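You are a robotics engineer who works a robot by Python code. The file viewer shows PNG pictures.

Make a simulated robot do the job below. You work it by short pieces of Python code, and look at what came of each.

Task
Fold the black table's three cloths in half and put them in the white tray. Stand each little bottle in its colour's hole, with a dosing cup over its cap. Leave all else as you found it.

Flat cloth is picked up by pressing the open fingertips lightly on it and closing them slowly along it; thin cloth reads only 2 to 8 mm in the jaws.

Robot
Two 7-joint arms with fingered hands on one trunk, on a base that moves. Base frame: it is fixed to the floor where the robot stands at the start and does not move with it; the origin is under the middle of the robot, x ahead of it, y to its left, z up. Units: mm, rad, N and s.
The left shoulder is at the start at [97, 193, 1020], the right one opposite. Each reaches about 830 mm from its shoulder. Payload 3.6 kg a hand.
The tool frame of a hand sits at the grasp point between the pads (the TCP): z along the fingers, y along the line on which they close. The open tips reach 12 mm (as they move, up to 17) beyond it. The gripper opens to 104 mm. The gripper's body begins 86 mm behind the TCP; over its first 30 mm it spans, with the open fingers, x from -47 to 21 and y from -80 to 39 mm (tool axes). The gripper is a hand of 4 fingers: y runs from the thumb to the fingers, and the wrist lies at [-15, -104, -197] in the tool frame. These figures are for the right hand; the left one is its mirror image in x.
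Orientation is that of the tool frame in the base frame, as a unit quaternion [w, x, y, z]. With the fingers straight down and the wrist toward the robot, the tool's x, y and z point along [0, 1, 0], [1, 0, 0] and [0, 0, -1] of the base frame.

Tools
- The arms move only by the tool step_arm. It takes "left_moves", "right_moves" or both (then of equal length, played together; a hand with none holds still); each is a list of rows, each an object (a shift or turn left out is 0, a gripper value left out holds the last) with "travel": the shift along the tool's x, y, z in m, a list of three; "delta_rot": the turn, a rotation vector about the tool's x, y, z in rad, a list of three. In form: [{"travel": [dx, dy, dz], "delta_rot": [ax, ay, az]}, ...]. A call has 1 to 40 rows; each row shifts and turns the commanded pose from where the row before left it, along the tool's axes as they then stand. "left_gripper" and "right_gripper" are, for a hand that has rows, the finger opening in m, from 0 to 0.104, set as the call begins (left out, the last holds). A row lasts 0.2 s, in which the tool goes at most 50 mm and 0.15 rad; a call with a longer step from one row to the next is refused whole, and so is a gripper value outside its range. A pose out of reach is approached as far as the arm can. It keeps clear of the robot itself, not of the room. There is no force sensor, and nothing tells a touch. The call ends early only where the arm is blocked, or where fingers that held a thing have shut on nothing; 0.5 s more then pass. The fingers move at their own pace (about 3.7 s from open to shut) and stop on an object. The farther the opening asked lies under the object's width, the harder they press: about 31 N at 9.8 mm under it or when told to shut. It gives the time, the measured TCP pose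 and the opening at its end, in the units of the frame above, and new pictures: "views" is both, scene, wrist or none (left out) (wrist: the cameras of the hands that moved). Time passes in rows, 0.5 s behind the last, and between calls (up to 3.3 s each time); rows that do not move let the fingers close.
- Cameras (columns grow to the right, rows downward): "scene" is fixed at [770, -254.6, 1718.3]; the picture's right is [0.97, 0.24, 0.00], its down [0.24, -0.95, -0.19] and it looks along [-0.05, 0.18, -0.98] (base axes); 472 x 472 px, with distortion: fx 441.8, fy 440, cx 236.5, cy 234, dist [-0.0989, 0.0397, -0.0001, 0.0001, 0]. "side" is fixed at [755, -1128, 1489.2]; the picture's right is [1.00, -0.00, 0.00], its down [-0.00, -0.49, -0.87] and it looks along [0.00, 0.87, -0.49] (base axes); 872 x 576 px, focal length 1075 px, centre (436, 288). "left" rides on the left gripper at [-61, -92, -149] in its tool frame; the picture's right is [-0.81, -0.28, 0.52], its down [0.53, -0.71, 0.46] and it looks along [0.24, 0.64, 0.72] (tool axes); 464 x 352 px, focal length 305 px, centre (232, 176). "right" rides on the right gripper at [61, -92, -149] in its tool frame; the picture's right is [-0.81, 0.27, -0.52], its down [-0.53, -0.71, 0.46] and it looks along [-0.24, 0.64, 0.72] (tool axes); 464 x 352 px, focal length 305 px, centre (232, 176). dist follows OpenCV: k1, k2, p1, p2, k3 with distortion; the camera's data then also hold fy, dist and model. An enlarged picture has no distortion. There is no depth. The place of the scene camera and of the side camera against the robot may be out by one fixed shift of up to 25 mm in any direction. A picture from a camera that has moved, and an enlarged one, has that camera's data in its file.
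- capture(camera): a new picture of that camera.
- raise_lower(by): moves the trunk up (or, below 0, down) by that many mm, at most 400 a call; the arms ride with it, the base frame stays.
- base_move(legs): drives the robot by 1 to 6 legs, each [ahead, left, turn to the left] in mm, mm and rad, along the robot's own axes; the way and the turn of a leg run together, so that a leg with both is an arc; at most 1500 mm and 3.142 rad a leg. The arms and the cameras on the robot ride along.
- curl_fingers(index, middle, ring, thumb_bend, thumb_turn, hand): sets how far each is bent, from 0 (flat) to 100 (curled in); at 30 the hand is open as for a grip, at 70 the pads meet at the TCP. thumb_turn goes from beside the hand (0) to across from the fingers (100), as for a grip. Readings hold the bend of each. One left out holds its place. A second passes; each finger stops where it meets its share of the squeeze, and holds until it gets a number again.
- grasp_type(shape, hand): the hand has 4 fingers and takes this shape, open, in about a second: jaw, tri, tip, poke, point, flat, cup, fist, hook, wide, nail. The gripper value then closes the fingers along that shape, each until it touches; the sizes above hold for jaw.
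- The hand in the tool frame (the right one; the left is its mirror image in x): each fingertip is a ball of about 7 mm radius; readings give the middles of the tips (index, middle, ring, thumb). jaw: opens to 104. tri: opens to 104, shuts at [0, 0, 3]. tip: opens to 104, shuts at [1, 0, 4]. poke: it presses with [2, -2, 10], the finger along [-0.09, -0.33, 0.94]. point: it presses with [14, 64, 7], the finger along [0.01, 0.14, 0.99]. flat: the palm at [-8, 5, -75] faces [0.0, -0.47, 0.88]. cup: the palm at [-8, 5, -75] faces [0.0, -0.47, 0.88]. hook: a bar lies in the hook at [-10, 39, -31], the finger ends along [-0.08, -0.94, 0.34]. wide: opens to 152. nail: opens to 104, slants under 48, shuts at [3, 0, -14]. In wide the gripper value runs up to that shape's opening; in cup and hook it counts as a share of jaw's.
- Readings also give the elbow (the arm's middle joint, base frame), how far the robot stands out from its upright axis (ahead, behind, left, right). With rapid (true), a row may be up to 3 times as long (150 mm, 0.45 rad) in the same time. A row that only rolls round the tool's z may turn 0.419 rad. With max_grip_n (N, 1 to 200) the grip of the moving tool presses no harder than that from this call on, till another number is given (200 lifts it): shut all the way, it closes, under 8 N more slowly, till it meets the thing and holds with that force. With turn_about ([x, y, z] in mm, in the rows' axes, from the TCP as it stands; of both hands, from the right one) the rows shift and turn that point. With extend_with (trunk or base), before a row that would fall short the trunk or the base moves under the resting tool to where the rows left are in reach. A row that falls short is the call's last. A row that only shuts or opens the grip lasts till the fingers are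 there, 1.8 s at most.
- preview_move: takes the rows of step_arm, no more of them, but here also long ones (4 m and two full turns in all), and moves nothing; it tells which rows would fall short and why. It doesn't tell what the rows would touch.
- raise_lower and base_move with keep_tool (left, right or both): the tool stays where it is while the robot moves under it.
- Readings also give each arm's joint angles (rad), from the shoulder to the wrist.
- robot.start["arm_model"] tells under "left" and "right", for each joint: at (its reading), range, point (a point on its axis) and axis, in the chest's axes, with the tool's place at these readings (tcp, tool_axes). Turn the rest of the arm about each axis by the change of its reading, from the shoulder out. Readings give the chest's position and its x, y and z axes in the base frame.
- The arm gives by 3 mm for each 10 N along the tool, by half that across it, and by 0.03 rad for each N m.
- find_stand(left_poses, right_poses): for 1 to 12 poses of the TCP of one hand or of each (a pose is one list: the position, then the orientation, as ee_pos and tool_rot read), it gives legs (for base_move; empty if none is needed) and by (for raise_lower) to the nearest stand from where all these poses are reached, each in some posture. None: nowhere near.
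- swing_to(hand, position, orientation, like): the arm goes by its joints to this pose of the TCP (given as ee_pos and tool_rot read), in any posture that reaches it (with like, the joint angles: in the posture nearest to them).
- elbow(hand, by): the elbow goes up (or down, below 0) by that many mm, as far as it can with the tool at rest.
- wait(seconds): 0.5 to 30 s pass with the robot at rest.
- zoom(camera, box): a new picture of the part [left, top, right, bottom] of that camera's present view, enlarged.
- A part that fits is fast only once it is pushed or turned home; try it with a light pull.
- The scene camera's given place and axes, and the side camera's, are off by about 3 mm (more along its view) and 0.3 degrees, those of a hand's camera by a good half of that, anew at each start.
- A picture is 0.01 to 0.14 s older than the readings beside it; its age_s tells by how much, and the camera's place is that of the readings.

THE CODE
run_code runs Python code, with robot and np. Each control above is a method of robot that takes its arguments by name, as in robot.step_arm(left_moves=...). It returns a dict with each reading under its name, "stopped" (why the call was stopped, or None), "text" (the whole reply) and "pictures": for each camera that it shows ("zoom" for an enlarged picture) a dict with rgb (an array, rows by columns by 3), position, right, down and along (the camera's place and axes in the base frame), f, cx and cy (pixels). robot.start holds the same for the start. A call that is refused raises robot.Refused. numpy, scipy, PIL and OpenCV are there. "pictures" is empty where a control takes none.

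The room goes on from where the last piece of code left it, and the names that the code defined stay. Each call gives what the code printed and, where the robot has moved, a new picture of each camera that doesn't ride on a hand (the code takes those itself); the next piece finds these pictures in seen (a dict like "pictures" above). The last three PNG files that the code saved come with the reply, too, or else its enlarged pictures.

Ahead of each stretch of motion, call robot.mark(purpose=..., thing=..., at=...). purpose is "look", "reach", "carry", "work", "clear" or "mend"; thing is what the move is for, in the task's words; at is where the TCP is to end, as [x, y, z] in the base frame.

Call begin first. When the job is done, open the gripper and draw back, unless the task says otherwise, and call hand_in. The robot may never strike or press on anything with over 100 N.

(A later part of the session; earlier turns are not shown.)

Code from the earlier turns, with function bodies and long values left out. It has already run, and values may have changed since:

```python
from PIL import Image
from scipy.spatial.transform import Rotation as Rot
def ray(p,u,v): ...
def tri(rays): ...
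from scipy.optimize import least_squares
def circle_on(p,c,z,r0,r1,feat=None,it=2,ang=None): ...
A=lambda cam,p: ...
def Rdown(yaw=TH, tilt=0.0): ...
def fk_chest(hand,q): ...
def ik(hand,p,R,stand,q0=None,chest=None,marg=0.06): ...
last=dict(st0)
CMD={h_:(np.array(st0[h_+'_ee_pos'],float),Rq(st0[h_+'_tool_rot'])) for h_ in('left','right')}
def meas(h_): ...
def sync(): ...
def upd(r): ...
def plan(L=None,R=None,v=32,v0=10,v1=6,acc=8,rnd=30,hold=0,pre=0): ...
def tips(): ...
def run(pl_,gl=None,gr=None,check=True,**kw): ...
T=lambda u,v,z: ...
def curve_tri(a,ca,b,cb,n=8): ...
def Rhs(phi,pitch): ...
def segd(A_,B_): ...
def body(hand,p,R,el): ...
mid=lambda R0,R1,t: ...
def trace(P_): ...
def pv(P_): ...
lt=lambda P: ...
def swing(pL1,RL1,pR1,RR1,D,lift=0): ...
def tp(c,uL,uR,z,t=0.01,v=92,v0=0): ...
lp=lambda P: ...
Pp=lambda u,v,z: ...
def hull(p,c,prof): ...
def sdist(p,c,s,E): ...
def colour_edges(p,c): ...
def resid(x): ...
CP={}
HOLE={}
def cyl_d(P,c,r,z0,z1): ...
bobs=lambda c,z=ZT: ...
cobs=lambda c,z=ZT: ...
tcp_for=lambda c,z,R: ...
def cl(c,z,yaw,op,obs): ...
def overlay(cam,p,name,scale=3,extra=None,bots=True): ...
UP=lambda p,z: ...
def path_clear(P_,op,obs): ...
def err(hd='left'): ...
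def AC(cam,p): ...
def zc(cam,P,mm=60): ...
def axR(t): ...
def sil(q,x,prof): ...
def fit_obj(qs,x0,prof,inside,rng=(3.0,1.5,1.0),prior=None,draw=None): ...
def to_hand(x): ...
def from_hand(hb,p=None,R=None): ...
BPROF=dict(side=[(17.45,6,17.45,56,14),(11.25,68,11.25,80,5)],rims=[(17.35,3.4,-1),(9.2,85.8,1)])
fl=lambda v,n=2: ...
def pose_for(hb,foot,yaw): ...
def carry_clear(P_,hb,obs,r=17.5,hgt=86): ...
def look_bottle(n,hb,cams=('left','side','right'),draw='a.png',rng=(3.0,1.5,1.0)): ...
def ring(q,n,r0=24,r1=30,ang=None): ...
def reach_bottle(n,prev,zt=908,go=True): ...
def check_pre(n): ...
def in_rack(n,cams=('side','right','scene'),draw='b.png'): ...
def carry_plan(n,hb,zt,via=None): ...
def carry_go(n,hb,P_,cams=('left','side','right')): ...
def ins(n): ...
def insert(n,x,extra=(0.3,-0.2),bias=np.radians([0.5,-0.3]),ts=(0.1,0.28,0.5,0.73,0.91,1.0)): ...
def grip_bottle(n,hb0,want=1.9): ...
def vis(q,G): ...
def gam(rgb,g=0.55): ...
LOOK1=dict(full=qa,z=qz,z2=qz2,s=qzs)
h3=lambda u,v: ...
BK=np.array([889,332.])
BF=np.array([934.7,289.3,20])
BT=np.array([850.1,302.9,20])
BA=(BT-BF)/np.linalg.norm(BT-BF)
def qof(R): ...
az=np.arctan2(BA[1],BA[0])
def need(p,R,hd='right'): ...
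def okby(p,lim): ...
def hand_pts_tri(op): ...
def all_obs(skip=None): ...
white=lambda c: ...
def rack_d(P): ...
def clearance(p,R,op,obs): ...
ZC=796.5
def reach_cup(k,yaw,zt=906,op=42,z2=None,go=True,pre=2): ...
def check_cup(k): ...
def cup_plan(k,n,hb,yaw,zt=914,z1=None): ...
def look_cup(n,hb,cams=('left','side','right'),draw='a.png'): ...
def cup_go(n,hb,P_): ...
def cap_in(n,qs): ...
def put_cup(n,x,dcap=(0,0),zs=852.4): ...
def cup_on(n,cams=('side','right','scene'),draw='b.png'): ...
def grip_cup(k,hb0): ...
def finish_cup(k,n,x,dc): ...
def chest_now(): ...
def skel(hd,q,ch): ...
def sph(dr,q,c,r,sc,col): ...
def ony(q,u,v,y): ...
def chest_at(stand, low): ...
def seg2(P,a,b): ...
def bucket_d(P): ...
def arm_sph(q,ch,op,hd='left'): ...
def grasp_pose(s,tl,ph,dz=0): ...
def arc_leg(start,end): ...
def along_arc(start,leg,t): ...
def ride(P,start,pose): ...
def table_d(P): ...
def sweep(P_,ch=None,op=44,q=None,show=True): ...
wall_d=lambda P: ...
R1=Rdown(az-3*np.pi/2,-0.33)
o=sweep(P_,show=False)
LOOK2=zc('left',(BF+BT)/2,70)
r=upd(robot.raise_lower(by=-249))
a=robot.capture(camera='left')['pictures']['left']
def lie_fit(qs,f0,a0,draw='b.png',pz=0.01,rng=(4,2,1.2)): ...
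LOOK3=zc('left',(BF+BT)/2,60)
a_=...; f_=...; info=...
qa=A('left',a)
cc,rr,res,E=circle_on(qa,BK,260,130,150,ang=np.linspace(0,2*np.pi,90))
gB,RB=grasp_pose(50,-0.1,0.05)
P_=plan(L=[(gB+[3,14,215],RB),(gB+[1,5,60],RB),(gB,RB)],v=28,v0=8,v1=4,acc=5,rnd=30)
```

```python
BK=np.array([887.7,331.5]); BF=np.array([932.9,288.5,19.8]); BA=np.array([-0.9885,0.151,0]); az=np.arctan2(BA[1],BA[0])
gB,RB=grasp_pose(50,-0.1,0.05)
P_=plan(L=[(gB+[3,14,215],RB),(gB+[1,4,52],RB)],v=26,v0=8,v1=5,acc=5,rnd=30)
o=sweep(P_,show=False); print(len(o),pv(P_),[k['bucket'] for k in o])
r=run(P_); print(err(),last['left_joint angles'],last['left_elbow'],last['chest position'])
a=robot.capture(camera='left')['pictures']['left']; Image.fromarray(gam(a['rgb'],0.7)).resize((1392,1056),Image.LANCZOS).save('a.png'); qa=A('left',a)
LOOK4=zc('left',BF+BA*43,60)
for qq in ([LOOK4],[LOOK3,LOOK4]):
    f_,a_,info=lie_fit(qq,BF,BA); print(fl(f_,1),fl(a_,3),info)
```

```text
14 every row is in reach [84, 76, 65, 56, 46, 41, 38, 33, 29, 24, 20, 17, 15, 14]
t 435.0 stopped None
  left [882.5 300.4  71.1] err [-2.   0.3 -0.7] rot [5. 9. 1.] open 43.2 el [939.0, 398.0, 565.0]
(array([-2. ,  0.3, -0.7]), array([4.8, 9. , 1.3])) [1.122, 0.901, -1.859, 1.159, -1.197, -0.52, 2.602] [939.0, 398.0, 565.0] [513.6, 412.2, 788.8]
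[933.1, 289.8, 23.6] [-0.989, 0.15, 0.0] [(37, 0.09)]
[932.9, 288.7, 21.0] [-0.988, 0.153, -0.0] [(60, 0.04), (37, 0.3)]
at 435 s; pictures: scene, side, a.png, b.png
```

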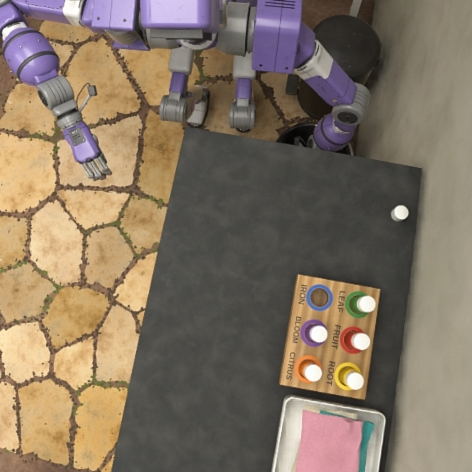

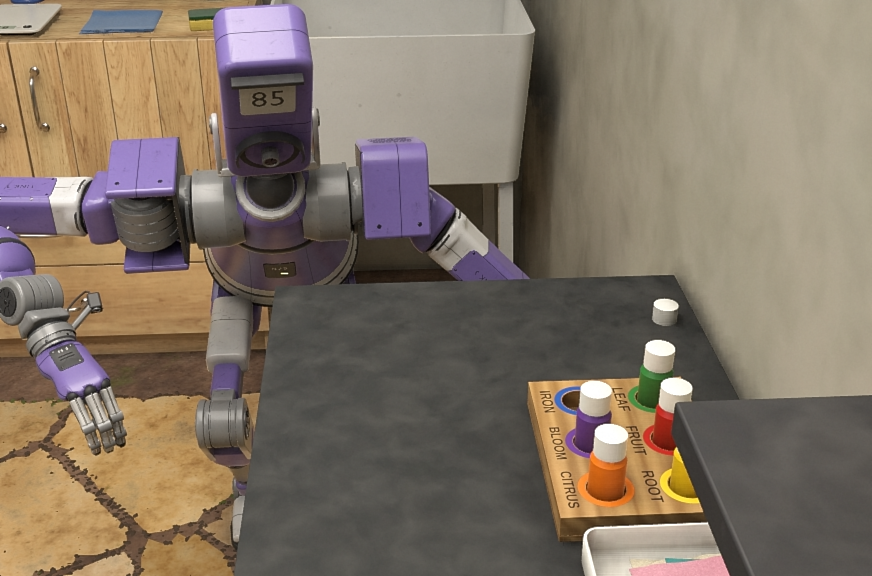

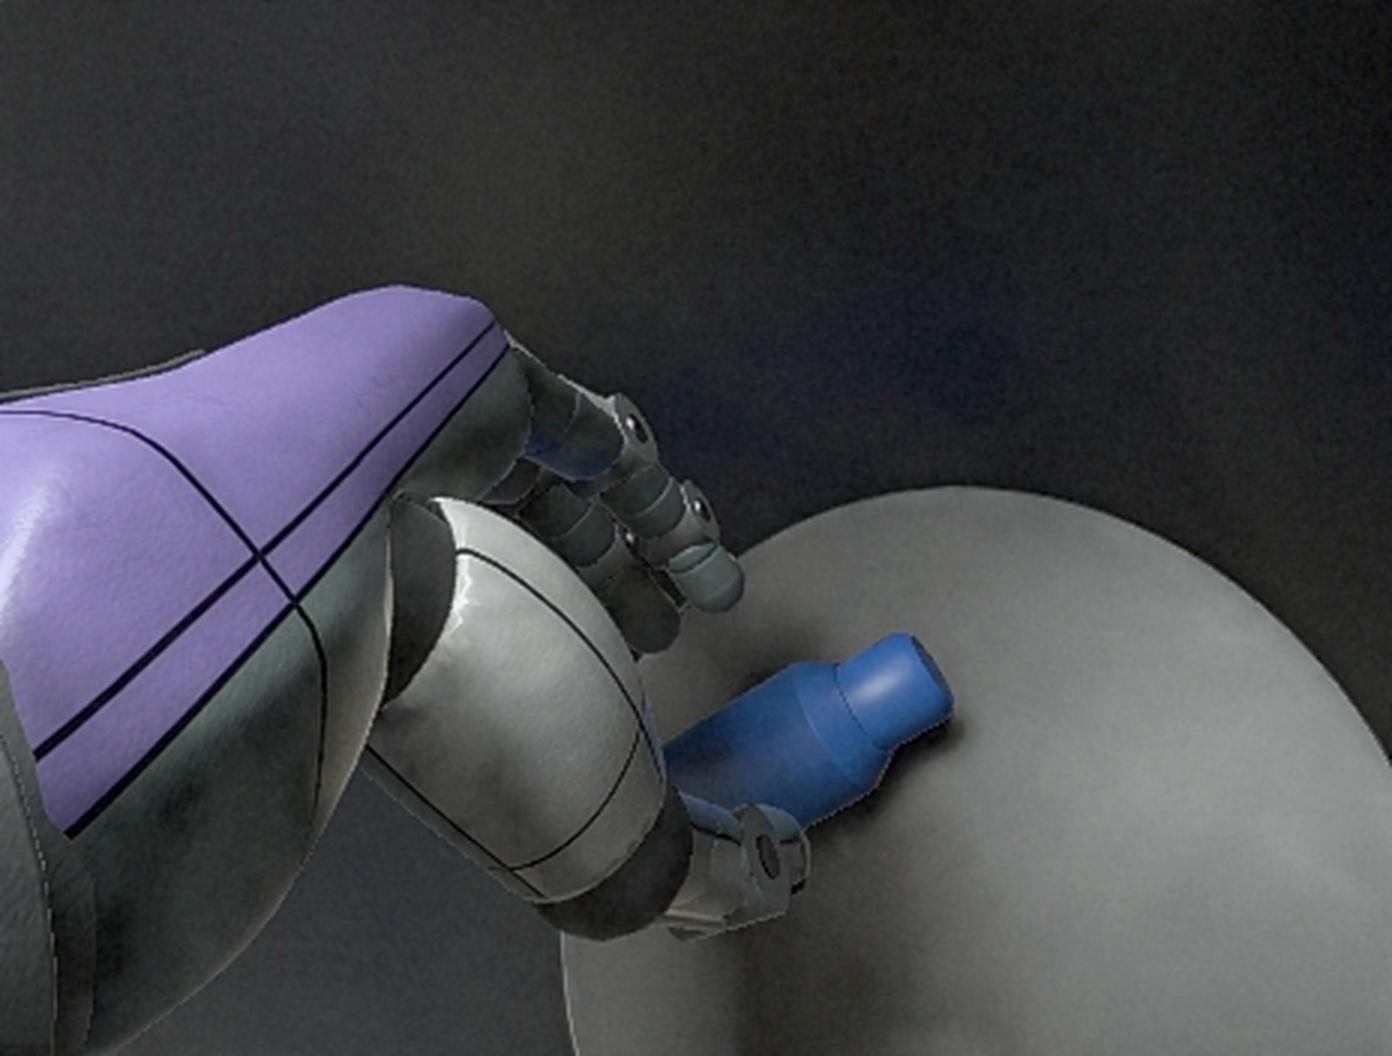

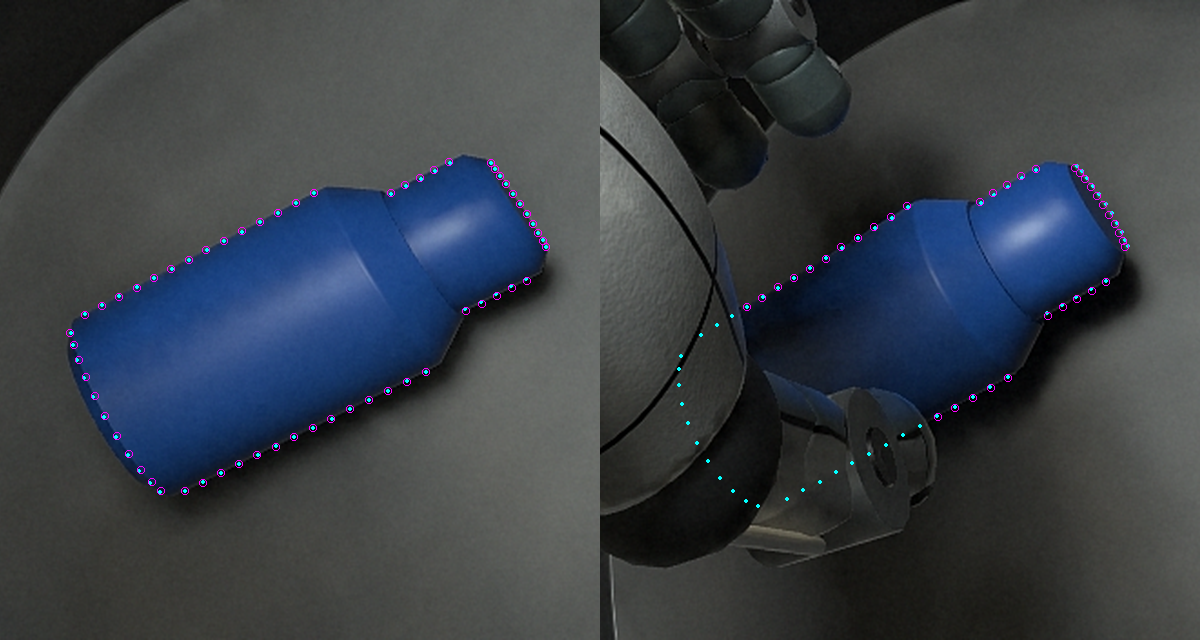

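```python
BF=np.array([932.9,288.8,21.0]); gB,RB=grasp_pose(47.5,-0.1,0.05); gB=gB+[0.1,0.6,-0.8]
e_=err()[0]; tgt=gB-e_*[1,1,0.5]; print(gB,tgt)
P_=plan(L=[(tgt+[0,0,30],RB),(tgt,RB)],v=14,v0=7,v1=3,acc=3,rnd=12)
o=sweep(P_,show=False); print(len(o),pv(P_),[k['bucket'] for k in o])
r=run(P_); print(err(),last['left_joint angles'],last['left_elbow'],last['chest position']); tips()
a=robot.capture(camera='left')['pictures']['left']; Image.fromarray(gam(a['rgb'],0.7)).resize((1392,1056),Image.LANCZOS).save('a.png'); qa=A('left',a)
LOOK5=zc('left',BF+BA*55,50)
f_,a_,info=lie_fit([LOOK5],BF,BA,pz=1); print(fl(f_,1),fl(a_,3),info); p,R=meas('left'); print('in hand',fl(R.T@(f_+a_*47.5-p)),fl(R.T@a_,3))
```

```text
[886.  296.6  20.2] [888.  296.3  20.6]
7 every row is in reach [13, 10, 8, 7, 6, 5, 5]
t 436.8 stopped None
  left [885.6 297.   20.6] err [-2.4  0.7  0.1] rot [5. 7. 1.] open 43.2 el [882.0, 399.0, 516.0]
(array([-2.4,  0.7,  0.1]), array([4.6, 7. , 1.2])) [1.031, 0.67, -1.784, 0.712, -1.58, -0.476, 3.023] [882.0, 399.0, 516.0] [513.6, 412.2, 788.9]
left [53.0, 53.0, 95.0, 53.0, 100.0] [[873.2, 269.9, 13.1], [890.6, 267.2, 13.9], [907.1, 293.9, 78.6], [890.3, 327.3, 21.1]]
right [59.0, 59.0, 60.0, 59.0, 100.0] [[345.6, 33.6, 596.5], [331.8, 24.1, 594.5], [317.8, 15.0, 597.3], [317.0, 64.0, 582.8]]
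[933.2, 288.5, 21.1] [-0.988, 0.152, 0.0] [(25, 0.11)]
in hand [0.91, 1.16, -0.57] [-0.999, -0.006, -0.042]
at 437 s; pictures: scene, side, a.png, b.png
```

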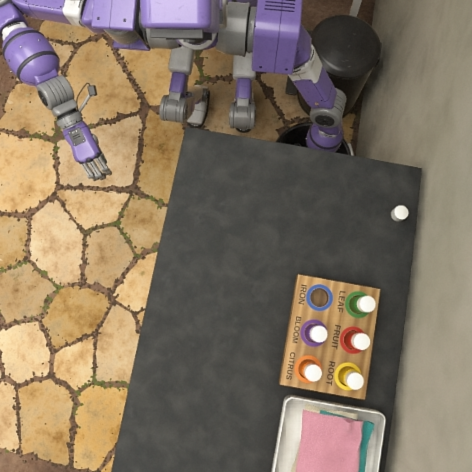

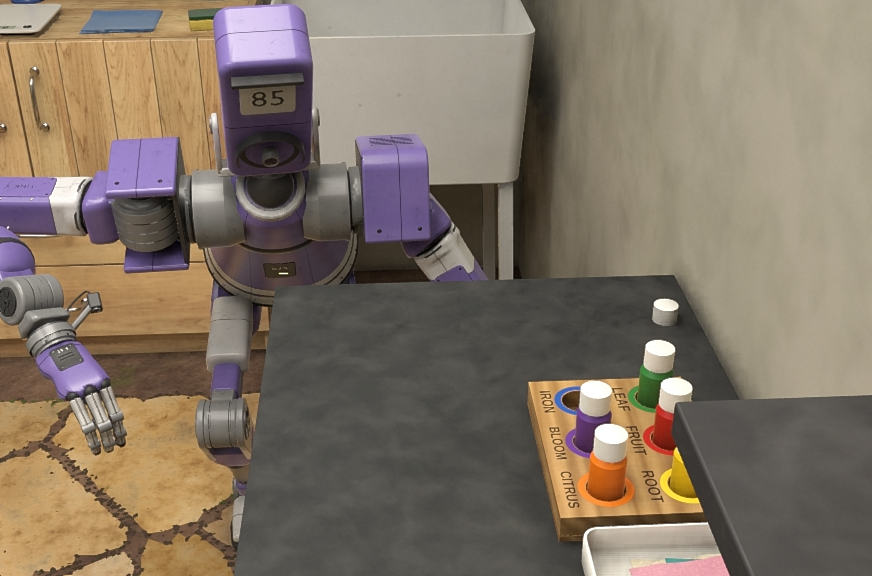

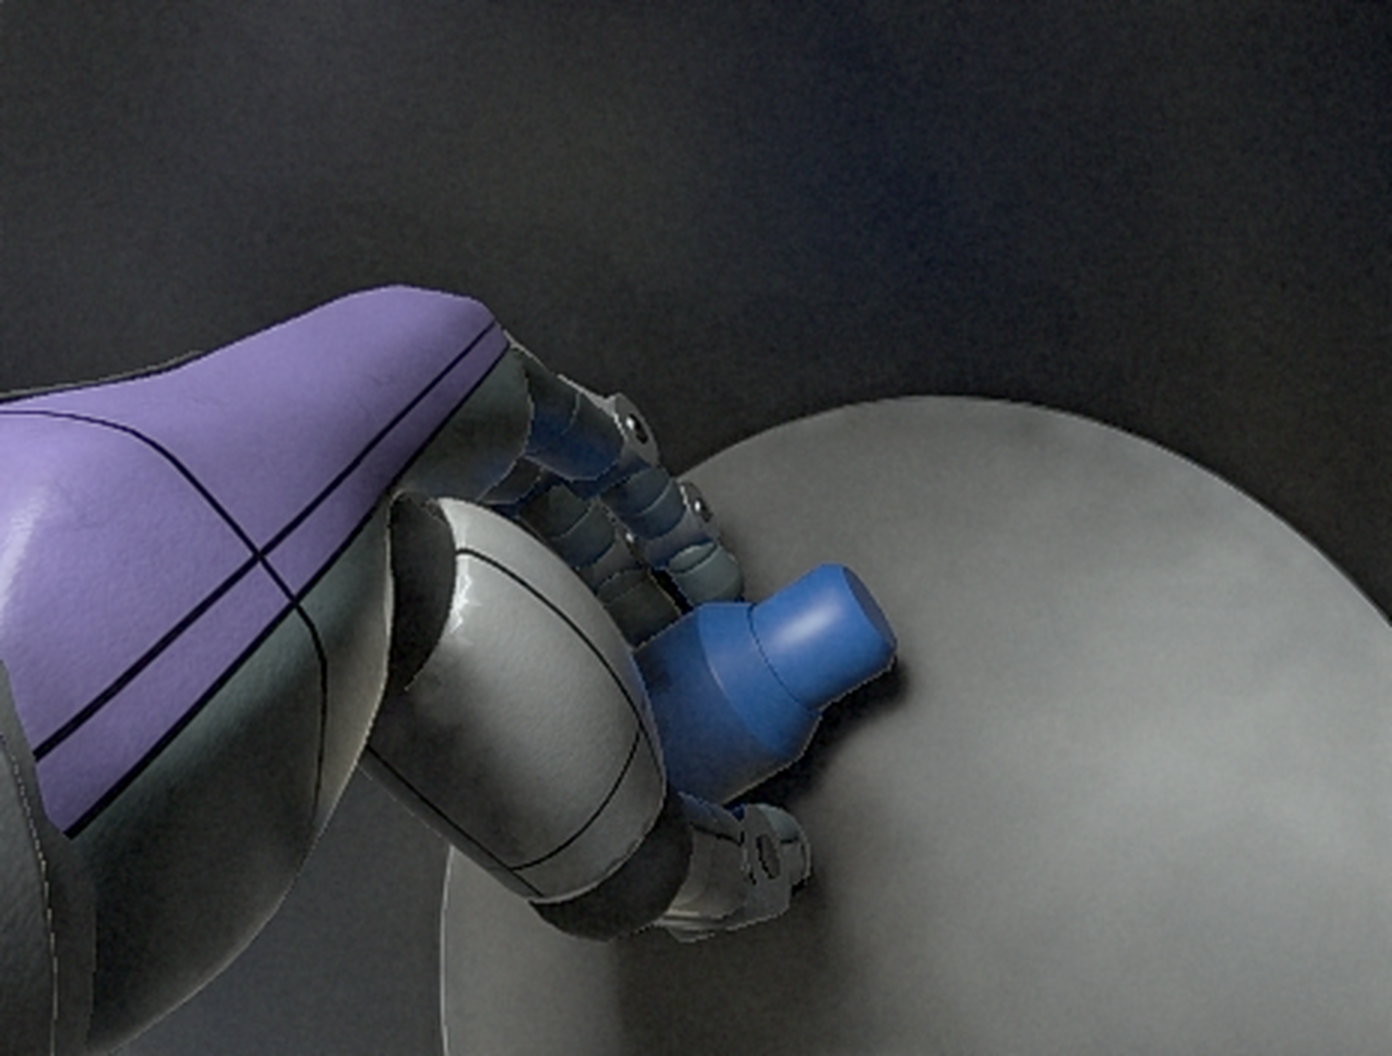

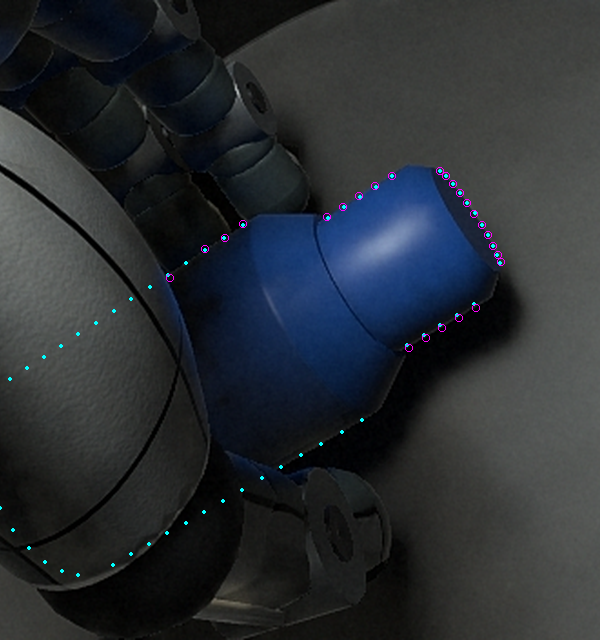

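```python
p,R=CMD['left']; p=p+R@np.array([1.5,0.5,0.7])
r=run({'left':[(p,R)]*5},gl=26,max_grip_n=12,quiet=True); print('gripped',r['stopped'],last['left_opening'],last['left_fingertips'],err(),meas('left')[0])
def in_hand_lie(f0,a0,draw='b.png'):
    q=zc('left',f0+a0*58,48); a0=a0/np.linalg.norm(a0); p,R=meas('left')
    e2=np.array(q['along'])-a0*(a0@q['along']); e2/=np.linalg.norm(e2); M=np.stack([np.cross(e2,a0),e2,a0],1)
    k=dict(q); k['position']=M.T@(np.array(q['position'])-f0)
    for n_ in('right','down','along'): k[n_]=M.T@np.array(q[n_])
    x,info=fit_obj([k],[0,0,0,0,0],BPROF,ins('blue'),draw=draw,rng=(4,2,1.2),prior=[.01,.1,.01,30,1])
    f,a_=f0+M@x[:3],M@axR(x[3:5])[:,2]; print('shift',fl(f-f0,1),info,'in hand: s=47',fl(R.T@(f+a_*47-p)),'axis',fl(R.T@a_,3)); return (R.T@(f-p),R.T@a_),q
HB,LK=in_hand_lie(f_,a_)
```

```text
gripped None 30.1 [[-8.5, 19.5, 4.5], [9.4, 20.8, 3.4], [24.8, -7.3, -62.3], [-0.1, -23.1, 1.8]] (array([-0.7,  0.7,  0.5]), array([6.2, 0.9, 1. ])) [888.8 296.3  20.4]
shift [0.6, 2.6, 3.1] [(25, 0.05)] in hand: s=47 [-1.42, -1.37, -4.39] axis [-0.998, 0.008, -0.064]
at 438 s; pictures: scene, side, b.png
```

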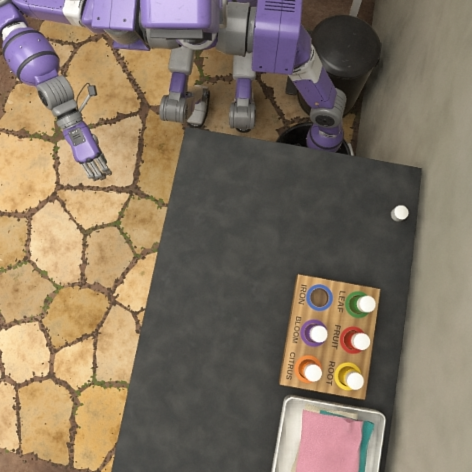

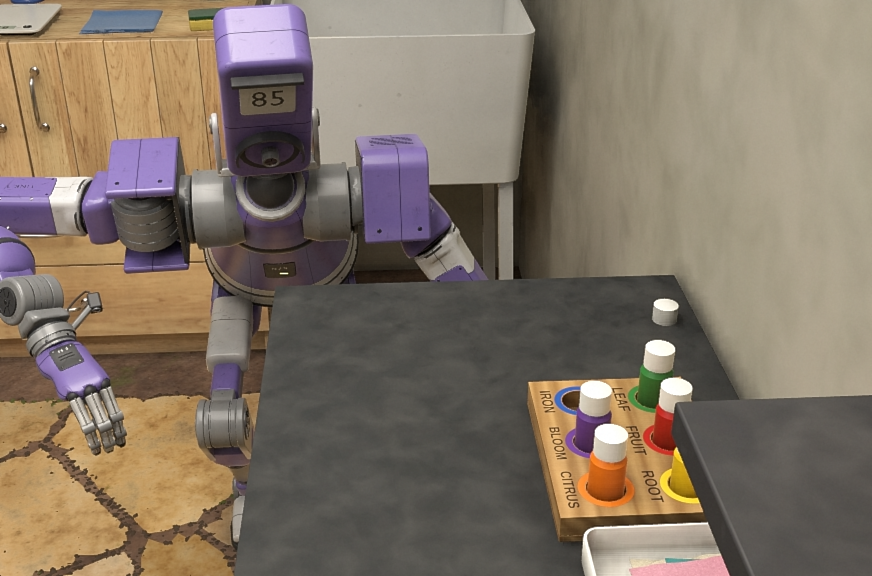

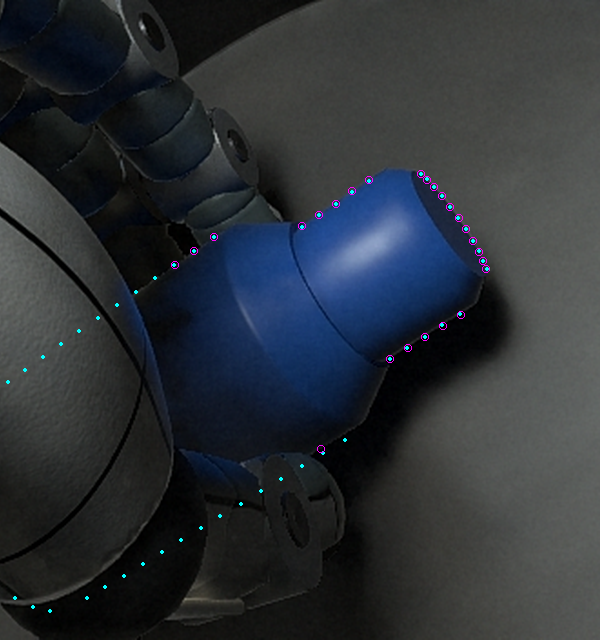

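```python
p,R=CMD['left']
robot.mark(purpose='mend',thing='blue little bottle (lift it out of the bucket)',at=[885,297,345])
r=run({'left':[(p+[0,dz*0.1,dz],R) for dz in (2,6,12,20,27,31)]}); print(last['left_opening'],last['left_fingertips'],err())
def hb_world(hb): p,R=meas('left'); return p+R@hb[0],R@hb[1]
HB2,LK2=in_hand_lie(*hb_world(HB))
```

```text
t 440.1 stopped None
  left [887.9 299.4  50.2] err [-1.6  0.7 -0.7] rot [7. 7. 1.] open 29.8 el [920.0, 410.0, 545.0]
29.8 [[-8.5, 19.5, 4.5], [9.4, 20.8, 3.4], [24.8, -3.3, -66.3], [-0.1, -23.1, 1.8]] (array([-1.6,  0.7, -0.7]), array([6.6, 6.8, 1.3]))
shift [0.1, -0.8, -1.6] [(23, 0.05)] in hand: s=47 [-1.23, -0.28, -2.95] axis [-0.998, 0.011, -0.067]
at 440 s; pictures: scene, side, b.png
```

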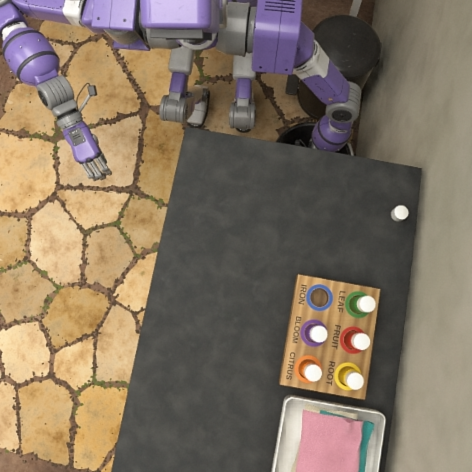

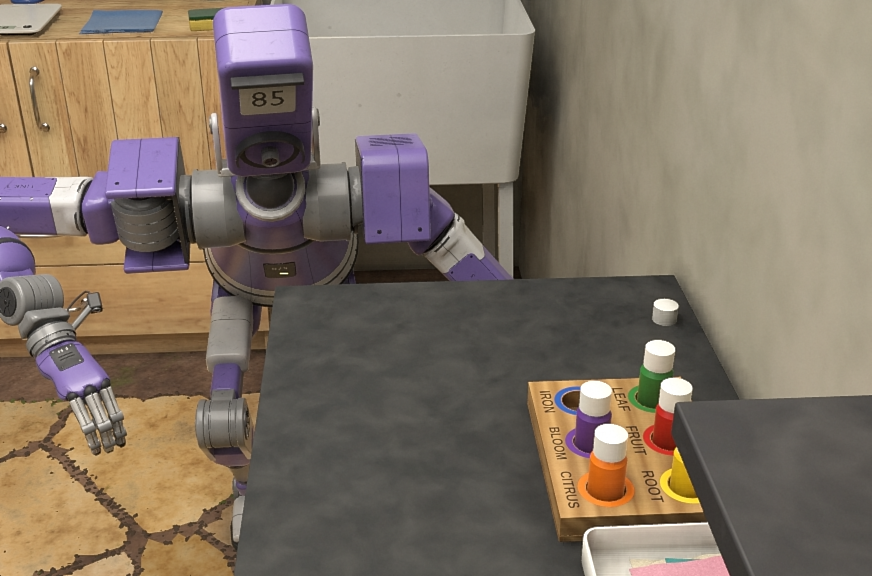

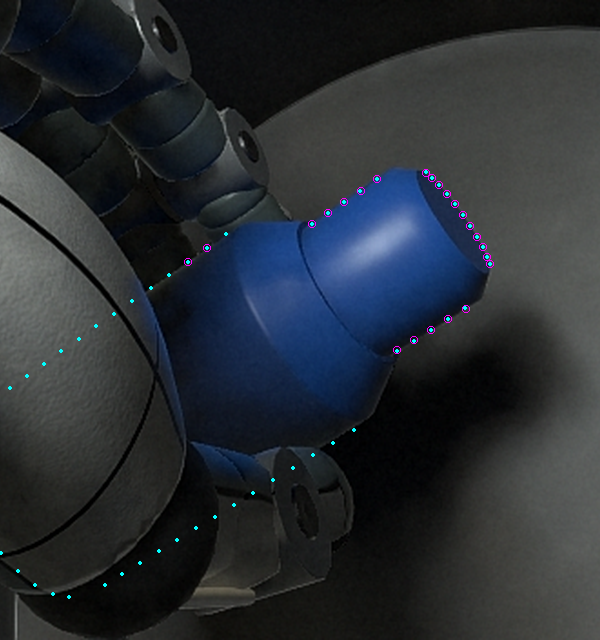

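```python
HB=HB2
P_=plan(L=[(np.array([889,311,235.]),RB),(np.array([885,299,325.]),RB)],v=26,v0=7,v1=7,acc=4,rnd=30)
o=sweep(P_,op=31,show=False); print(len(o),pv(P_),[k['bucket'] for k in o],[k['wall'] for k in o])
r=run(P_); print(last['left_opening'],last['left_fingertips'],err(),last['left_joint angles'])
assert not r['stopped']
HB2,LK2=in_hand_lie(*hb_world(HB))
assert np.linalg.norm(HB2[0]-HB[0])<4
robot.mark(purpose='mend',thing='blue little bottle (bring it back to the table)',at=[710,80,900])
r=upd(robot.raise_lower(by=249)); sync(); print(r['stopped'],meas('left')[0],meas('right')[0],last['left_joint angles'],last['left_elbow'],last['chest position'],last['left_opening'])
HB2,LK2=in_hand_lie(*hb_world(HB))
a=robot.capture(camera='left')['pictures']['left']; Image.fromarray(gam(a['rgb'],0.75)).resize((928,704),Image.LANCZOS).save('a.png')
cc,rr,res,E=circle_on(A('left',a),BK,3,90,112,ang=np.linspace(0,2*np.pi,90)); print('bucket bottom',fl(cc,1),round(rr,1),round(res,2))
```

```text
15 every row is in reach [18, 20, 22, 25, 29, 33, 38, 43, 47, 49, 56, 64, 71, 78, 82] [98, 91, 80, 68, 56, 43, 32, 24, 17, 12, 9, 8, 7, 8, 8]
t 443.4 stopped None
  left [885.  298.8 324.3] err [ 0.  -0.2 -0.7] rot [7. 7. 1.] open 29.8 el [1017.0, 466.9, 784.0]
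29.8 [[-8.5, 19.5, 4.5], [9.4, 20.8, 3.4], [24.8, -3.3, -66.3], [-0.1, -23.1, 1.8]] (array([ 0. , -0.2, -0.7]), array([6.6, 6.8, 1.3])) [1.127, 1.698, -1.593, 2.238, -0.564, -0.494, 1.785]
shift [-0.1, 1.2, 1.2] [(28, 0.08)] in hand: s=47 [-1.48, -1.44, -4.4] axis [-0.997, 0.013, -0.074]
None [884.7 298.8 573. ] [328.1  47.6 841. ] [0.742, 1.625, -1.183, 2.161, -0.134, -0.436, 1.447] [1010.0, 517.0, 1013.0] [504.9, 480.1, 1033.6] 29.4
shift [2.5, -1.6, 0.8] [(25, 0.16)] in hand: s=47 [1.5, -0.37, -2.62] axis [-0.999, -0.016, -0.043]
bucket bottom [887.9, 331.8, 3.0] 101.7 0.13
at 447 s; pictures: scene, side, b.png, a.png
```

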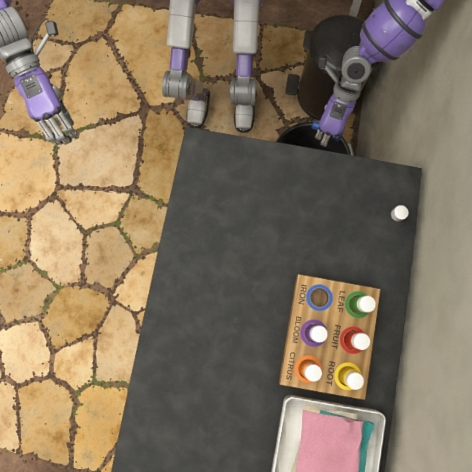

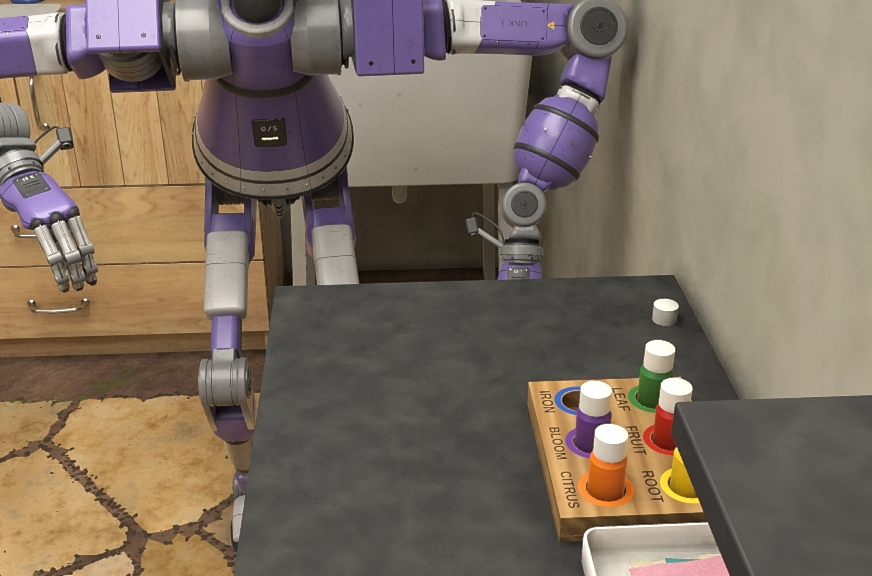

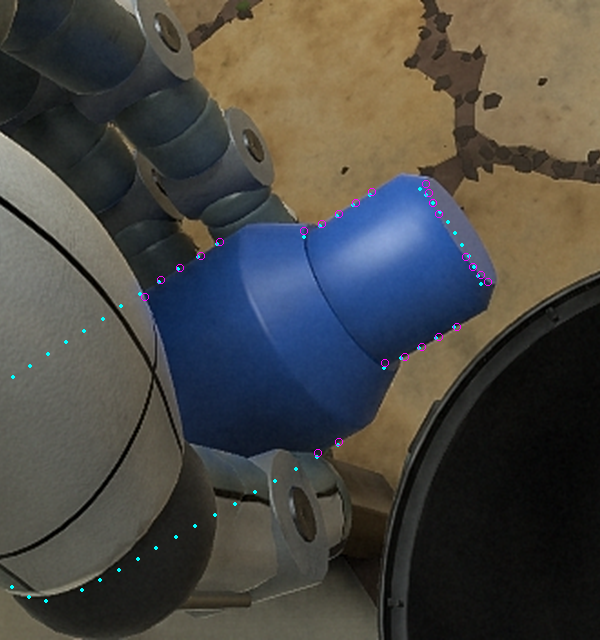

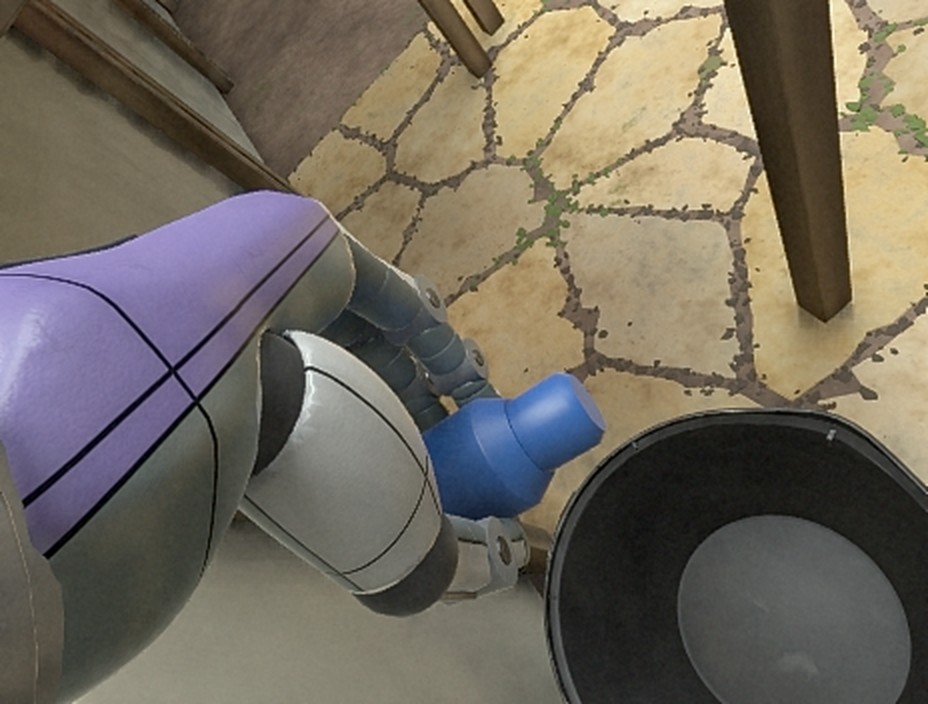

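```python
HB=(np.array([45.6,-1.2,-0.4]),np.array([-0.9975,0.011,-0.069])); HB=(HB[0],HB[1]/np.linalg.norm(HB[1]))
st=np.array(last['robot x, y, heading']); ST2=np.array([385,-110,0.0]); leg=arc_leg(st,ST2); print(leg)
def Rside(al,extra=0.0):
    R=np.stack([[0,0,-1.],[-np.sin(al),np.cos(al),0],[np.cos(al),np.sin(al),0]],1)
    ax=R@HB[1]; R=Rot.from_rotvec(np.cross(ax,[0,0,1.])).as_matrix()@R
    wv=-(R@np.array([15,-104,-197.])); wv[2]=0; wv/=np.linalg.norm(wv)
    return Rot.from_rotvec(np.cross([0,0,1.],wv)*extra).as_matrix()@R
def RF(yaw,lean): R=Rdown(yaw,0); return R@Rot.from_rotvec([0,lean,0]).as_matrix()
R1=Rdown(az-3*np.pi/2,-0.33); pc=ride([860,-20,900],ST2,st); Rc_=Rdown(-0.45+st[2],0); print('carry pose now',pc)
pr=ride([790,-440,915],ST2,st); Rr_=Rdown(0.5+st[2],0.5)
P_=plan(L=[(np.array([890,245,868.]),R1),(pc,Rc_)],R=[(pr,Rr_)],v=34,v0=8,v1=6,acc=5,rnd=65)
print(len(P_['left']),pv(P_)); o=sweep(P_,op=31,show=False)
for k in o[::3]+[o[-1]]: print(k)
qc=np.array(o[-1]['q']); ch2=chest_at(ST2,0)
for al in (-0.6,-0.9,-1.2):
    R=Rside(al,0.05); p=np.array([*HOLE['blue'],793.])-R@HB[0]; q=qc
    for t in np.linspace(0,1,12): q,e,el=ik('left',np.array([860,-20,900])*(1-t)+p*t,mid(Rdown(-0.45,0),R,t),None,q,ch2)
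    S=arm_sph(q,ch2,44); P=S[:,:3]; r_=S[:,3]
    print(al,fl(p,0),'ik',round(e,1),fl(q,1),el.round(),'table',int((table_d(P)-r_).min()),'rack',int((rack_d(P)-r_).min()),'bottles',int(min((cyl_d(P,c,r,z0,z1)-r_).min() for c,r,z0,z1 in all_obs())))
for yw in (-1.1,-1.3,-1.5):
  for ln in (0.1,0.2,0.3):
    R=RF(yw,ln); p=tcp_for(CP['F'],ZC,R); q,e,el=ik('left',p,R,None,qc,ch2); S=arm_sph(q,ch2,42)
    print(yw,ln,'ik',round(e,1),fl(q,1),'wall',int((wall_d(S[:,:3])-S[:,3]).min()),'wrist',fl(p+R@[15,-104,-197],0))
```

```text
[392.1746269115339, -631.8773972033324, 1.442]
carry pose now [647.5 102.1 900. ]
23 every row is in reach
{'p': [885.0, 297.0, 581.0], 'e': 0.0, 'table': 91, 'wall': 11, 'bucket': 314, 'bin': 299, 'el': [1010.0, 517.0, 1019.0], 'q': [0.7, 1.6, -1.2, 2.2, -0.1, -0.4, 1.4]}
{'p': [886.0, 289.0, 628.0], 'e': 0.0, 'table': 77, 'wall': 14, 'bucket': 359, 'bin': 333, 'el': [1008.0, 515.0, 1062.0], 'q': [0.7, 1.8, -1.0, 2.3, 0.2, -0.4, 1.2]}
{'p': [887.0, 273.0, 715.0], 'e': 0.0, 'table': 56, 'wall': 48, 'bucket': 441, 'bin': 402, 'el': [975.0, 482.0, 1168.0], 'q': [0.5, 2.1, -0.7, 2.4, 0.7, -0.3, 1.1]}
{'p': [889.0, 255.0, 814.0], 'e': 0.0, 'table': 61, 'wall': 80, 'bucket': 537, 'bin': 489, 'el': [941.0, 517.0, 1217.0], 'q': [0.8, 2.3, -0.5, 2.4, 1.8, -0.5, 0.2]}
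{'p': [849.0, 221.0, 872.0], 'e': 0.0, 'table': 87, 'wall': 91, 'bucket': 594, 'bin': 558, 'el': [931.0, 511.0, 1230.0], 'q': [0.7, 2.3, -0.3, 2.3, 2.0, -0.6, 0.2]}
{'p': [764.0, 171.0, 885.0], 'e': 0.0, 'table': 89, 'wall': 136, 'bucket': 616, 'bin': 609, 'el': [889.0, 451.0, 1267.0], 'q': [0.5, 2.5, 0.0, 2.4, 2.0, -0.4, 0.5]}
{'p': [687.0, 125.0, 895.0], 'e': 0.0, 'table': 101, 'wall': 141, 'bucket': 640, 'bin': 623, 'el': [887.0, 396.0, 1254.0], 'q': [0.3, 2.5, 0.4, 2.3, 1.6, -0.5, 1.0]}
{'p': [653.0, 105.0, 899.0], 'e': 0.0, 'table': 107, 'wall': 143, 'bucket': 653, 'bin': 621, 'el': [887.0, 366.0, 1240.0], 'q': [0.1, 2.5, 0.6, 2.3, 1.5, -0.6, 1.1]}
{'p': [647.0, 102.0, 900.0], 'e': 0.0, 'table': 108, 'wall': 143, 'bucket': 655, 'bin': 621, 'el': [887.0, 362.0, 1237.0], 'q': [0.1, 2.5, 0.6, 2.3, 1.4, -0.6, 1.2]}
-0.6 [928.0, -176.0, 838.0] ik 134.7 [-1.1, 2.5, 1.4, 2.3, -0.0, -1.6, 2.9] [747. 245. 974.] table 96 rack 78 bottles 67
-0.9 [927.0, -177.0, 838.0] ik 97.6 [-1.1, 2.5, 1.4, 2.3, -0.0, -1.3, 2.9] [747. 245. 973.] table 83 rack 61 bottles 30
-1.2 [926.0, -178.0, 838.0] ik 75.1 [-1.1, 2.5, 1.4, 2.2, -0.0, -1.0, 2.9] [740. 256. 974.] table 69 rack 40 bottles 12
-1.1 0.1 ik 0.0 [-0.8, 2.5, 1.3, 1.2, 2.1, -0.8, -0.8] wall 0 wrist [1006.0, 136.0, 994.0]
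-1.1 0.2 ik 0.0 [-0.8, 2.4, 1.2, 1.3, 2.0, -0.7, -0.7] wall 7 wrist [988.0, 127.0, 993.0]
-1.1 0.3 ik 0.0 [-0.7, 2.4, 1.1, 1.4, 1.9, -0.6, -0.6] wall 12 wrist [971.0, 118.0, 989.0]
-1.3 0.1 ik 1.8 [-1.0, 2.5, 1.6, 1.1, -1.1, 1.0, 2.1] wall 5 wrist [1025.0, 144.0, 994.0]
-1.3 0.2 ik 0.0 [-0.8, 2.5, 1.3, 1.2, 2.1, -0.9, -1.0] wall 12 wrist [1006.0, 139.0, 993.0]
-1.3 0.3 ik 0.0 [-0.8, 2.4, 1.3, 1.3, 2.1, -0.7, -1.0] wall 17 wrist [987.0, 134.0, 989.0]
-1.5 0.1 ik 16.4 [-1.0, 2.5, 1.6, 1.1, -1.0, 1.1, 1.9] wall 23 wrist [1046.0, 149.0, 994.0]
-1.5 0.2 ik 1.7 [-1.0, 2.5, 1.6, 1.1, -1.0, 1.1, 1.9] wall 19 wrist [1026.0, 148.0, 993.0]
-1.5 0.3 ik 0.1 [-0.7, 2.5, 1.0, 1.2, -0.7, 0.8, 1.7] wall 22 wrist [1007.0, 146.0, 989.0]
at 447 s; pictures: scene, side
```

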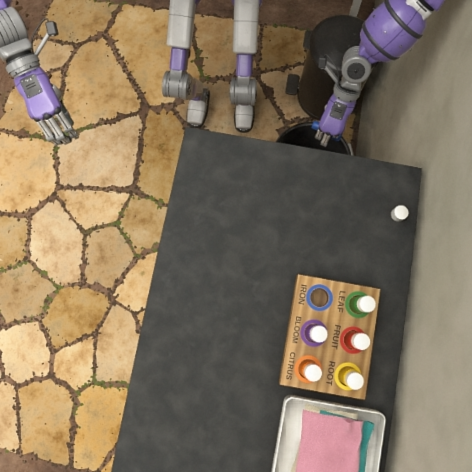

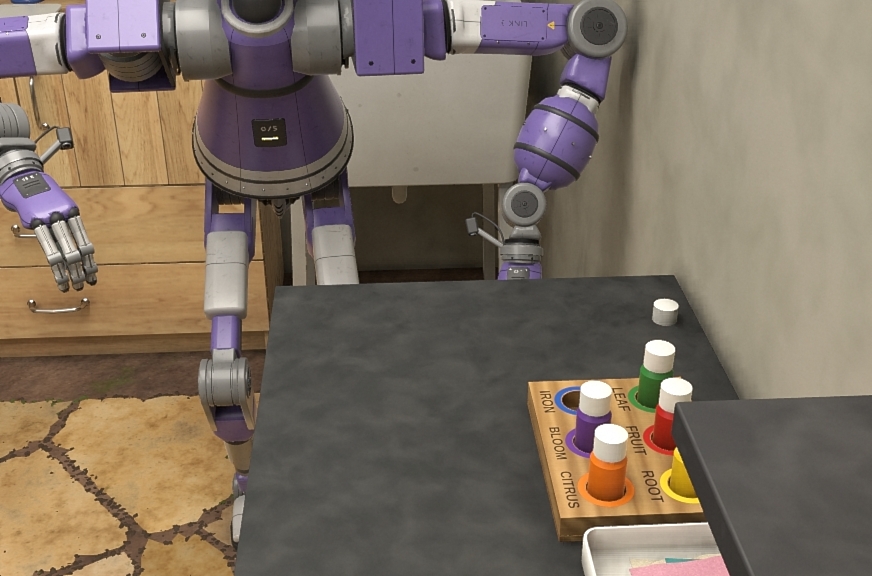

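```python
ch=chest_now(); q_now=np.array(last['left_joint angles']); p,R=CMD['left']
def ik_q1(p,R,q,ch,q1):
    c,Rc=ch; pc_=Rc.T@(p-c); Rt=Rc.T@R
    def f(x):
        a_,b_,_,_=fk_chest('left',np.r_[q1,x]); return np.r_[a_-pc_,Rot.from_matrix(b_@Rt.T).as_rotvec()*300]
    s_=least_squares(f,q[1:]); q=np.r_[q1,s_.x]; return q,np.linalg.norm(s_.fun),skel('left',q,ch)[2][3]
q=q_now; QQ={}
for q1 in (0.4,0.74,1.0,1.3,1.6,1.9,2.1,2.3,2.5,2.7):
    q,e,el=ik_q1(p,R,q,ch,q1); QQ[q1]=q; print(fl(q,2),round(e,1),el.round())
for q1 in (1.3,1.6,1.9,2.1):
    o=sweep(P_,op=31,q=QQ[q1],show=False); print(q1,'end',o[-1]['q'],o[-1]['el'],'e',max(k['e'] for k in o),'table',min(k['table'] for k in o),'wall',min(k['wall'] for k in o))
```

```text
[0.4, 1.64, -0.86, 2.16, -0.18, -0.44, 1.51] 0.0 [1011.  510. 1016.]
[0.74, 1.63, -1.18, 2.16, -0.13, -0.44, 1.45] 0.0 [1010.  517. 1013.]
[1.0, 1.62, -1.43, 2.16, -0.11, -0.43, 1.41] 0.0 [1010.  520. 1011.]
[1.3, 1.62, -1.72, 2.16, -0.08, -0.43, 1.37] 0.0 [1009.  524. 1009.]
[1.6, 1.63, -2.01, 2.16, -0.05, -0.43, 1.33] 0.0 [1008.  528. 1006.]
[1.9, 1.64, -2.3, 2.16, -0.01, -0.43, 1.27] 0.0 [1007.  534. 1003.]
[2.1, 1.66, -2.48, 2.16, 0.03, -0.43, 1.21] 0.0 [1006.  540. 1000.]
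[2.3, 1.69, -2.66, 2.16, 0.1, -0.43, 1.12] 0.0 [1004.  549.  994.]
[2.5, 1.76, -2.81, 2.16, 0.24, -0.45, 0.93] 0.0 [999. 566. 981.]
[2.7, 1.94, -2.89, 2.16, 0.5, -0.52, 0.52] 0.0 [979. 605. 947.]
1.3 end [1.8, 0.7, -0.8, 2.3, 1.1, -1.7, 0.8] [923.0, 285.0, 942.0] e 0.0 table 50 wall 12
1.6 end [2.0, 0.9, -1.0, 2.3, 1.2, -1.6, 0.9] [943.0, 296.0, 987.0] e 0.0 table 50 wall 11
1.9 end [2.2, 0.9, -1.2, 2.3, 1.2, -1.4, 0.9] [953.0, 306.0, 1024.0] e 0.0 table 50 wall 11
2.1 end [2.3, 0.9, -1.4, 2.3, 1.3, -1.3, 1.0] [955.0, 311.0, 1045.0] e 0.0 table 50 wall 11
at 447 s; pictures: none, as the robot has not moved
```

```python
r=upd(robot.elbow(hand='left',by=-12)); print(r['stopped'],last['clock'],last['left_joint angles'],last['left_elbow'],err(),last['left_opening']); print(r['text'][-300:])
P_=plan(L=[(np.array([890,245,868.]),R1),(pc,Rc_)],R=[(pr,Rr_)],v=34,v0=8,v1=6,acc=5,rnd=65)
print(len(P_['left']),pv(P_)); o=sweep(P_,op=31,show=False)
for k in o[::3]+[o[-1]]: print(k)
```

```text
None 448.9 [1.546, 1.625, -1.96, 2.162, -0.051, -0.435, 1.333] [1009.0, 527.0, 1007.0] (array([-0.1, -0.2,  0. ]), array([ 1.9, -0.2,  2. ])) 28.5
.69]
right_elbow: [10.0, 373.0, 1020.0]
trunk travel left (down, up): [-249.0, 287.0]
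robot x, y, heading: [497.2, 561.7, -1.442]
stands out: [540.0, 290.0, 570.0, 570.0]
chest position: [504.9, 480.0, 1033.5]
chest axes: [[0.1017, -0.7941, -0.5992], [0.9919, 0.1271, 0.0], [0.0761, -0.5943, 0.8006]]
23 every row is in reach
{'p': [885.0, 297.0, 581.0], 'e': 0.0, 'table': 91, 'wall': 12, 'bucket': 314, 'bin': 299, 'el': [1008.0, 532.0, 1011.0], 'q': [1.5, 1.6, -1.9, 2.2, 0.0, -0.4, 1.3]}
{'p': [886.0, 289.0, 628.0], 'e': 0.0, 'table': 77, 'wall': 14, 'bucket': 359, 'bin': 333, 'el': [1005.0, 550.0, 1035.0], 'q': [1.5, 1.7, -1.7, 2.3, 0.5, -0.5, 0.9]}
{'p': [887.0, 273.0, 715.0], 'e': 0.0, 'table': 56, 'wall': 21, 'bucket': 441, 'bin': 402, 'el': [997.0, 572.0, 1065.0], 'q': [1.5, 1.9, -1.4, 2.4, 1.1, -0.7, 0.5]}
{'p': [889.0, 255.0, 814.0], 'e': 0.0, 'table': 61, 'wall': 21, 'bucket': 537, 'bin': 489, 'el': [998.0, 570.0, 1064.0], 'q': [1.7, 1.8, -1.1, 2.4, 1.5, -1.1, 0.3]}
{'p': [849.0, 221.0, 872.0], 'e': 0.0, 'table': 87, 'wall': 11, 'bucket': 594, 'bin': 554, 'el': [1010.0, 513.0, 1035.0], 'q': [1.8, 1.6, -0.9, 2.3, 1.6, -1.4, 0.4]}
{'p': [764.0, 171.0, 885.0], 'e': 0.0, 'table': 89, 'wall': 25, 'bucket': 616, 'bin': 539, 'el': [1002.0, 417.0, 1000.0], 'q': [1.8, 1.3, -0.9, 2.4, 1.5, -1.5, 0.7]}
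{'p': [687.0, 125.0, 895.0], 'e': 0.0, 'table': 101, 'wall': 65, 'bucket': 640, 'bin': 552, 'el': [966.0, 332.0, 983.0], 'q': [1.9, 1.0, -0.9, 2.3, 1.3, -1.6, 0.8]}
{'p': [653.0, 105.0, 899.0], 'e': 0.0, 'table': 107, 'wall': 90, 'bucket': 653, 'bin': 557, 'el': [944.0, 299.0, 980.0], 'q': [2.0, 0.9, -1.0, 2.3, 1.2, -1.6, 0.9]}
{'p': [647.0, 102.0, 900.0], 'e': 0.0, 'table': 108, 'wall': 93, 'bucket': 655, 'bin': 558, 'el': [940.0, 294.0, 979.0], 'q': [2.0, 0.8, -1.0, 2.3, 1.2, -1.6, 0.9]}
at 449 s; pictures: scene, side
```

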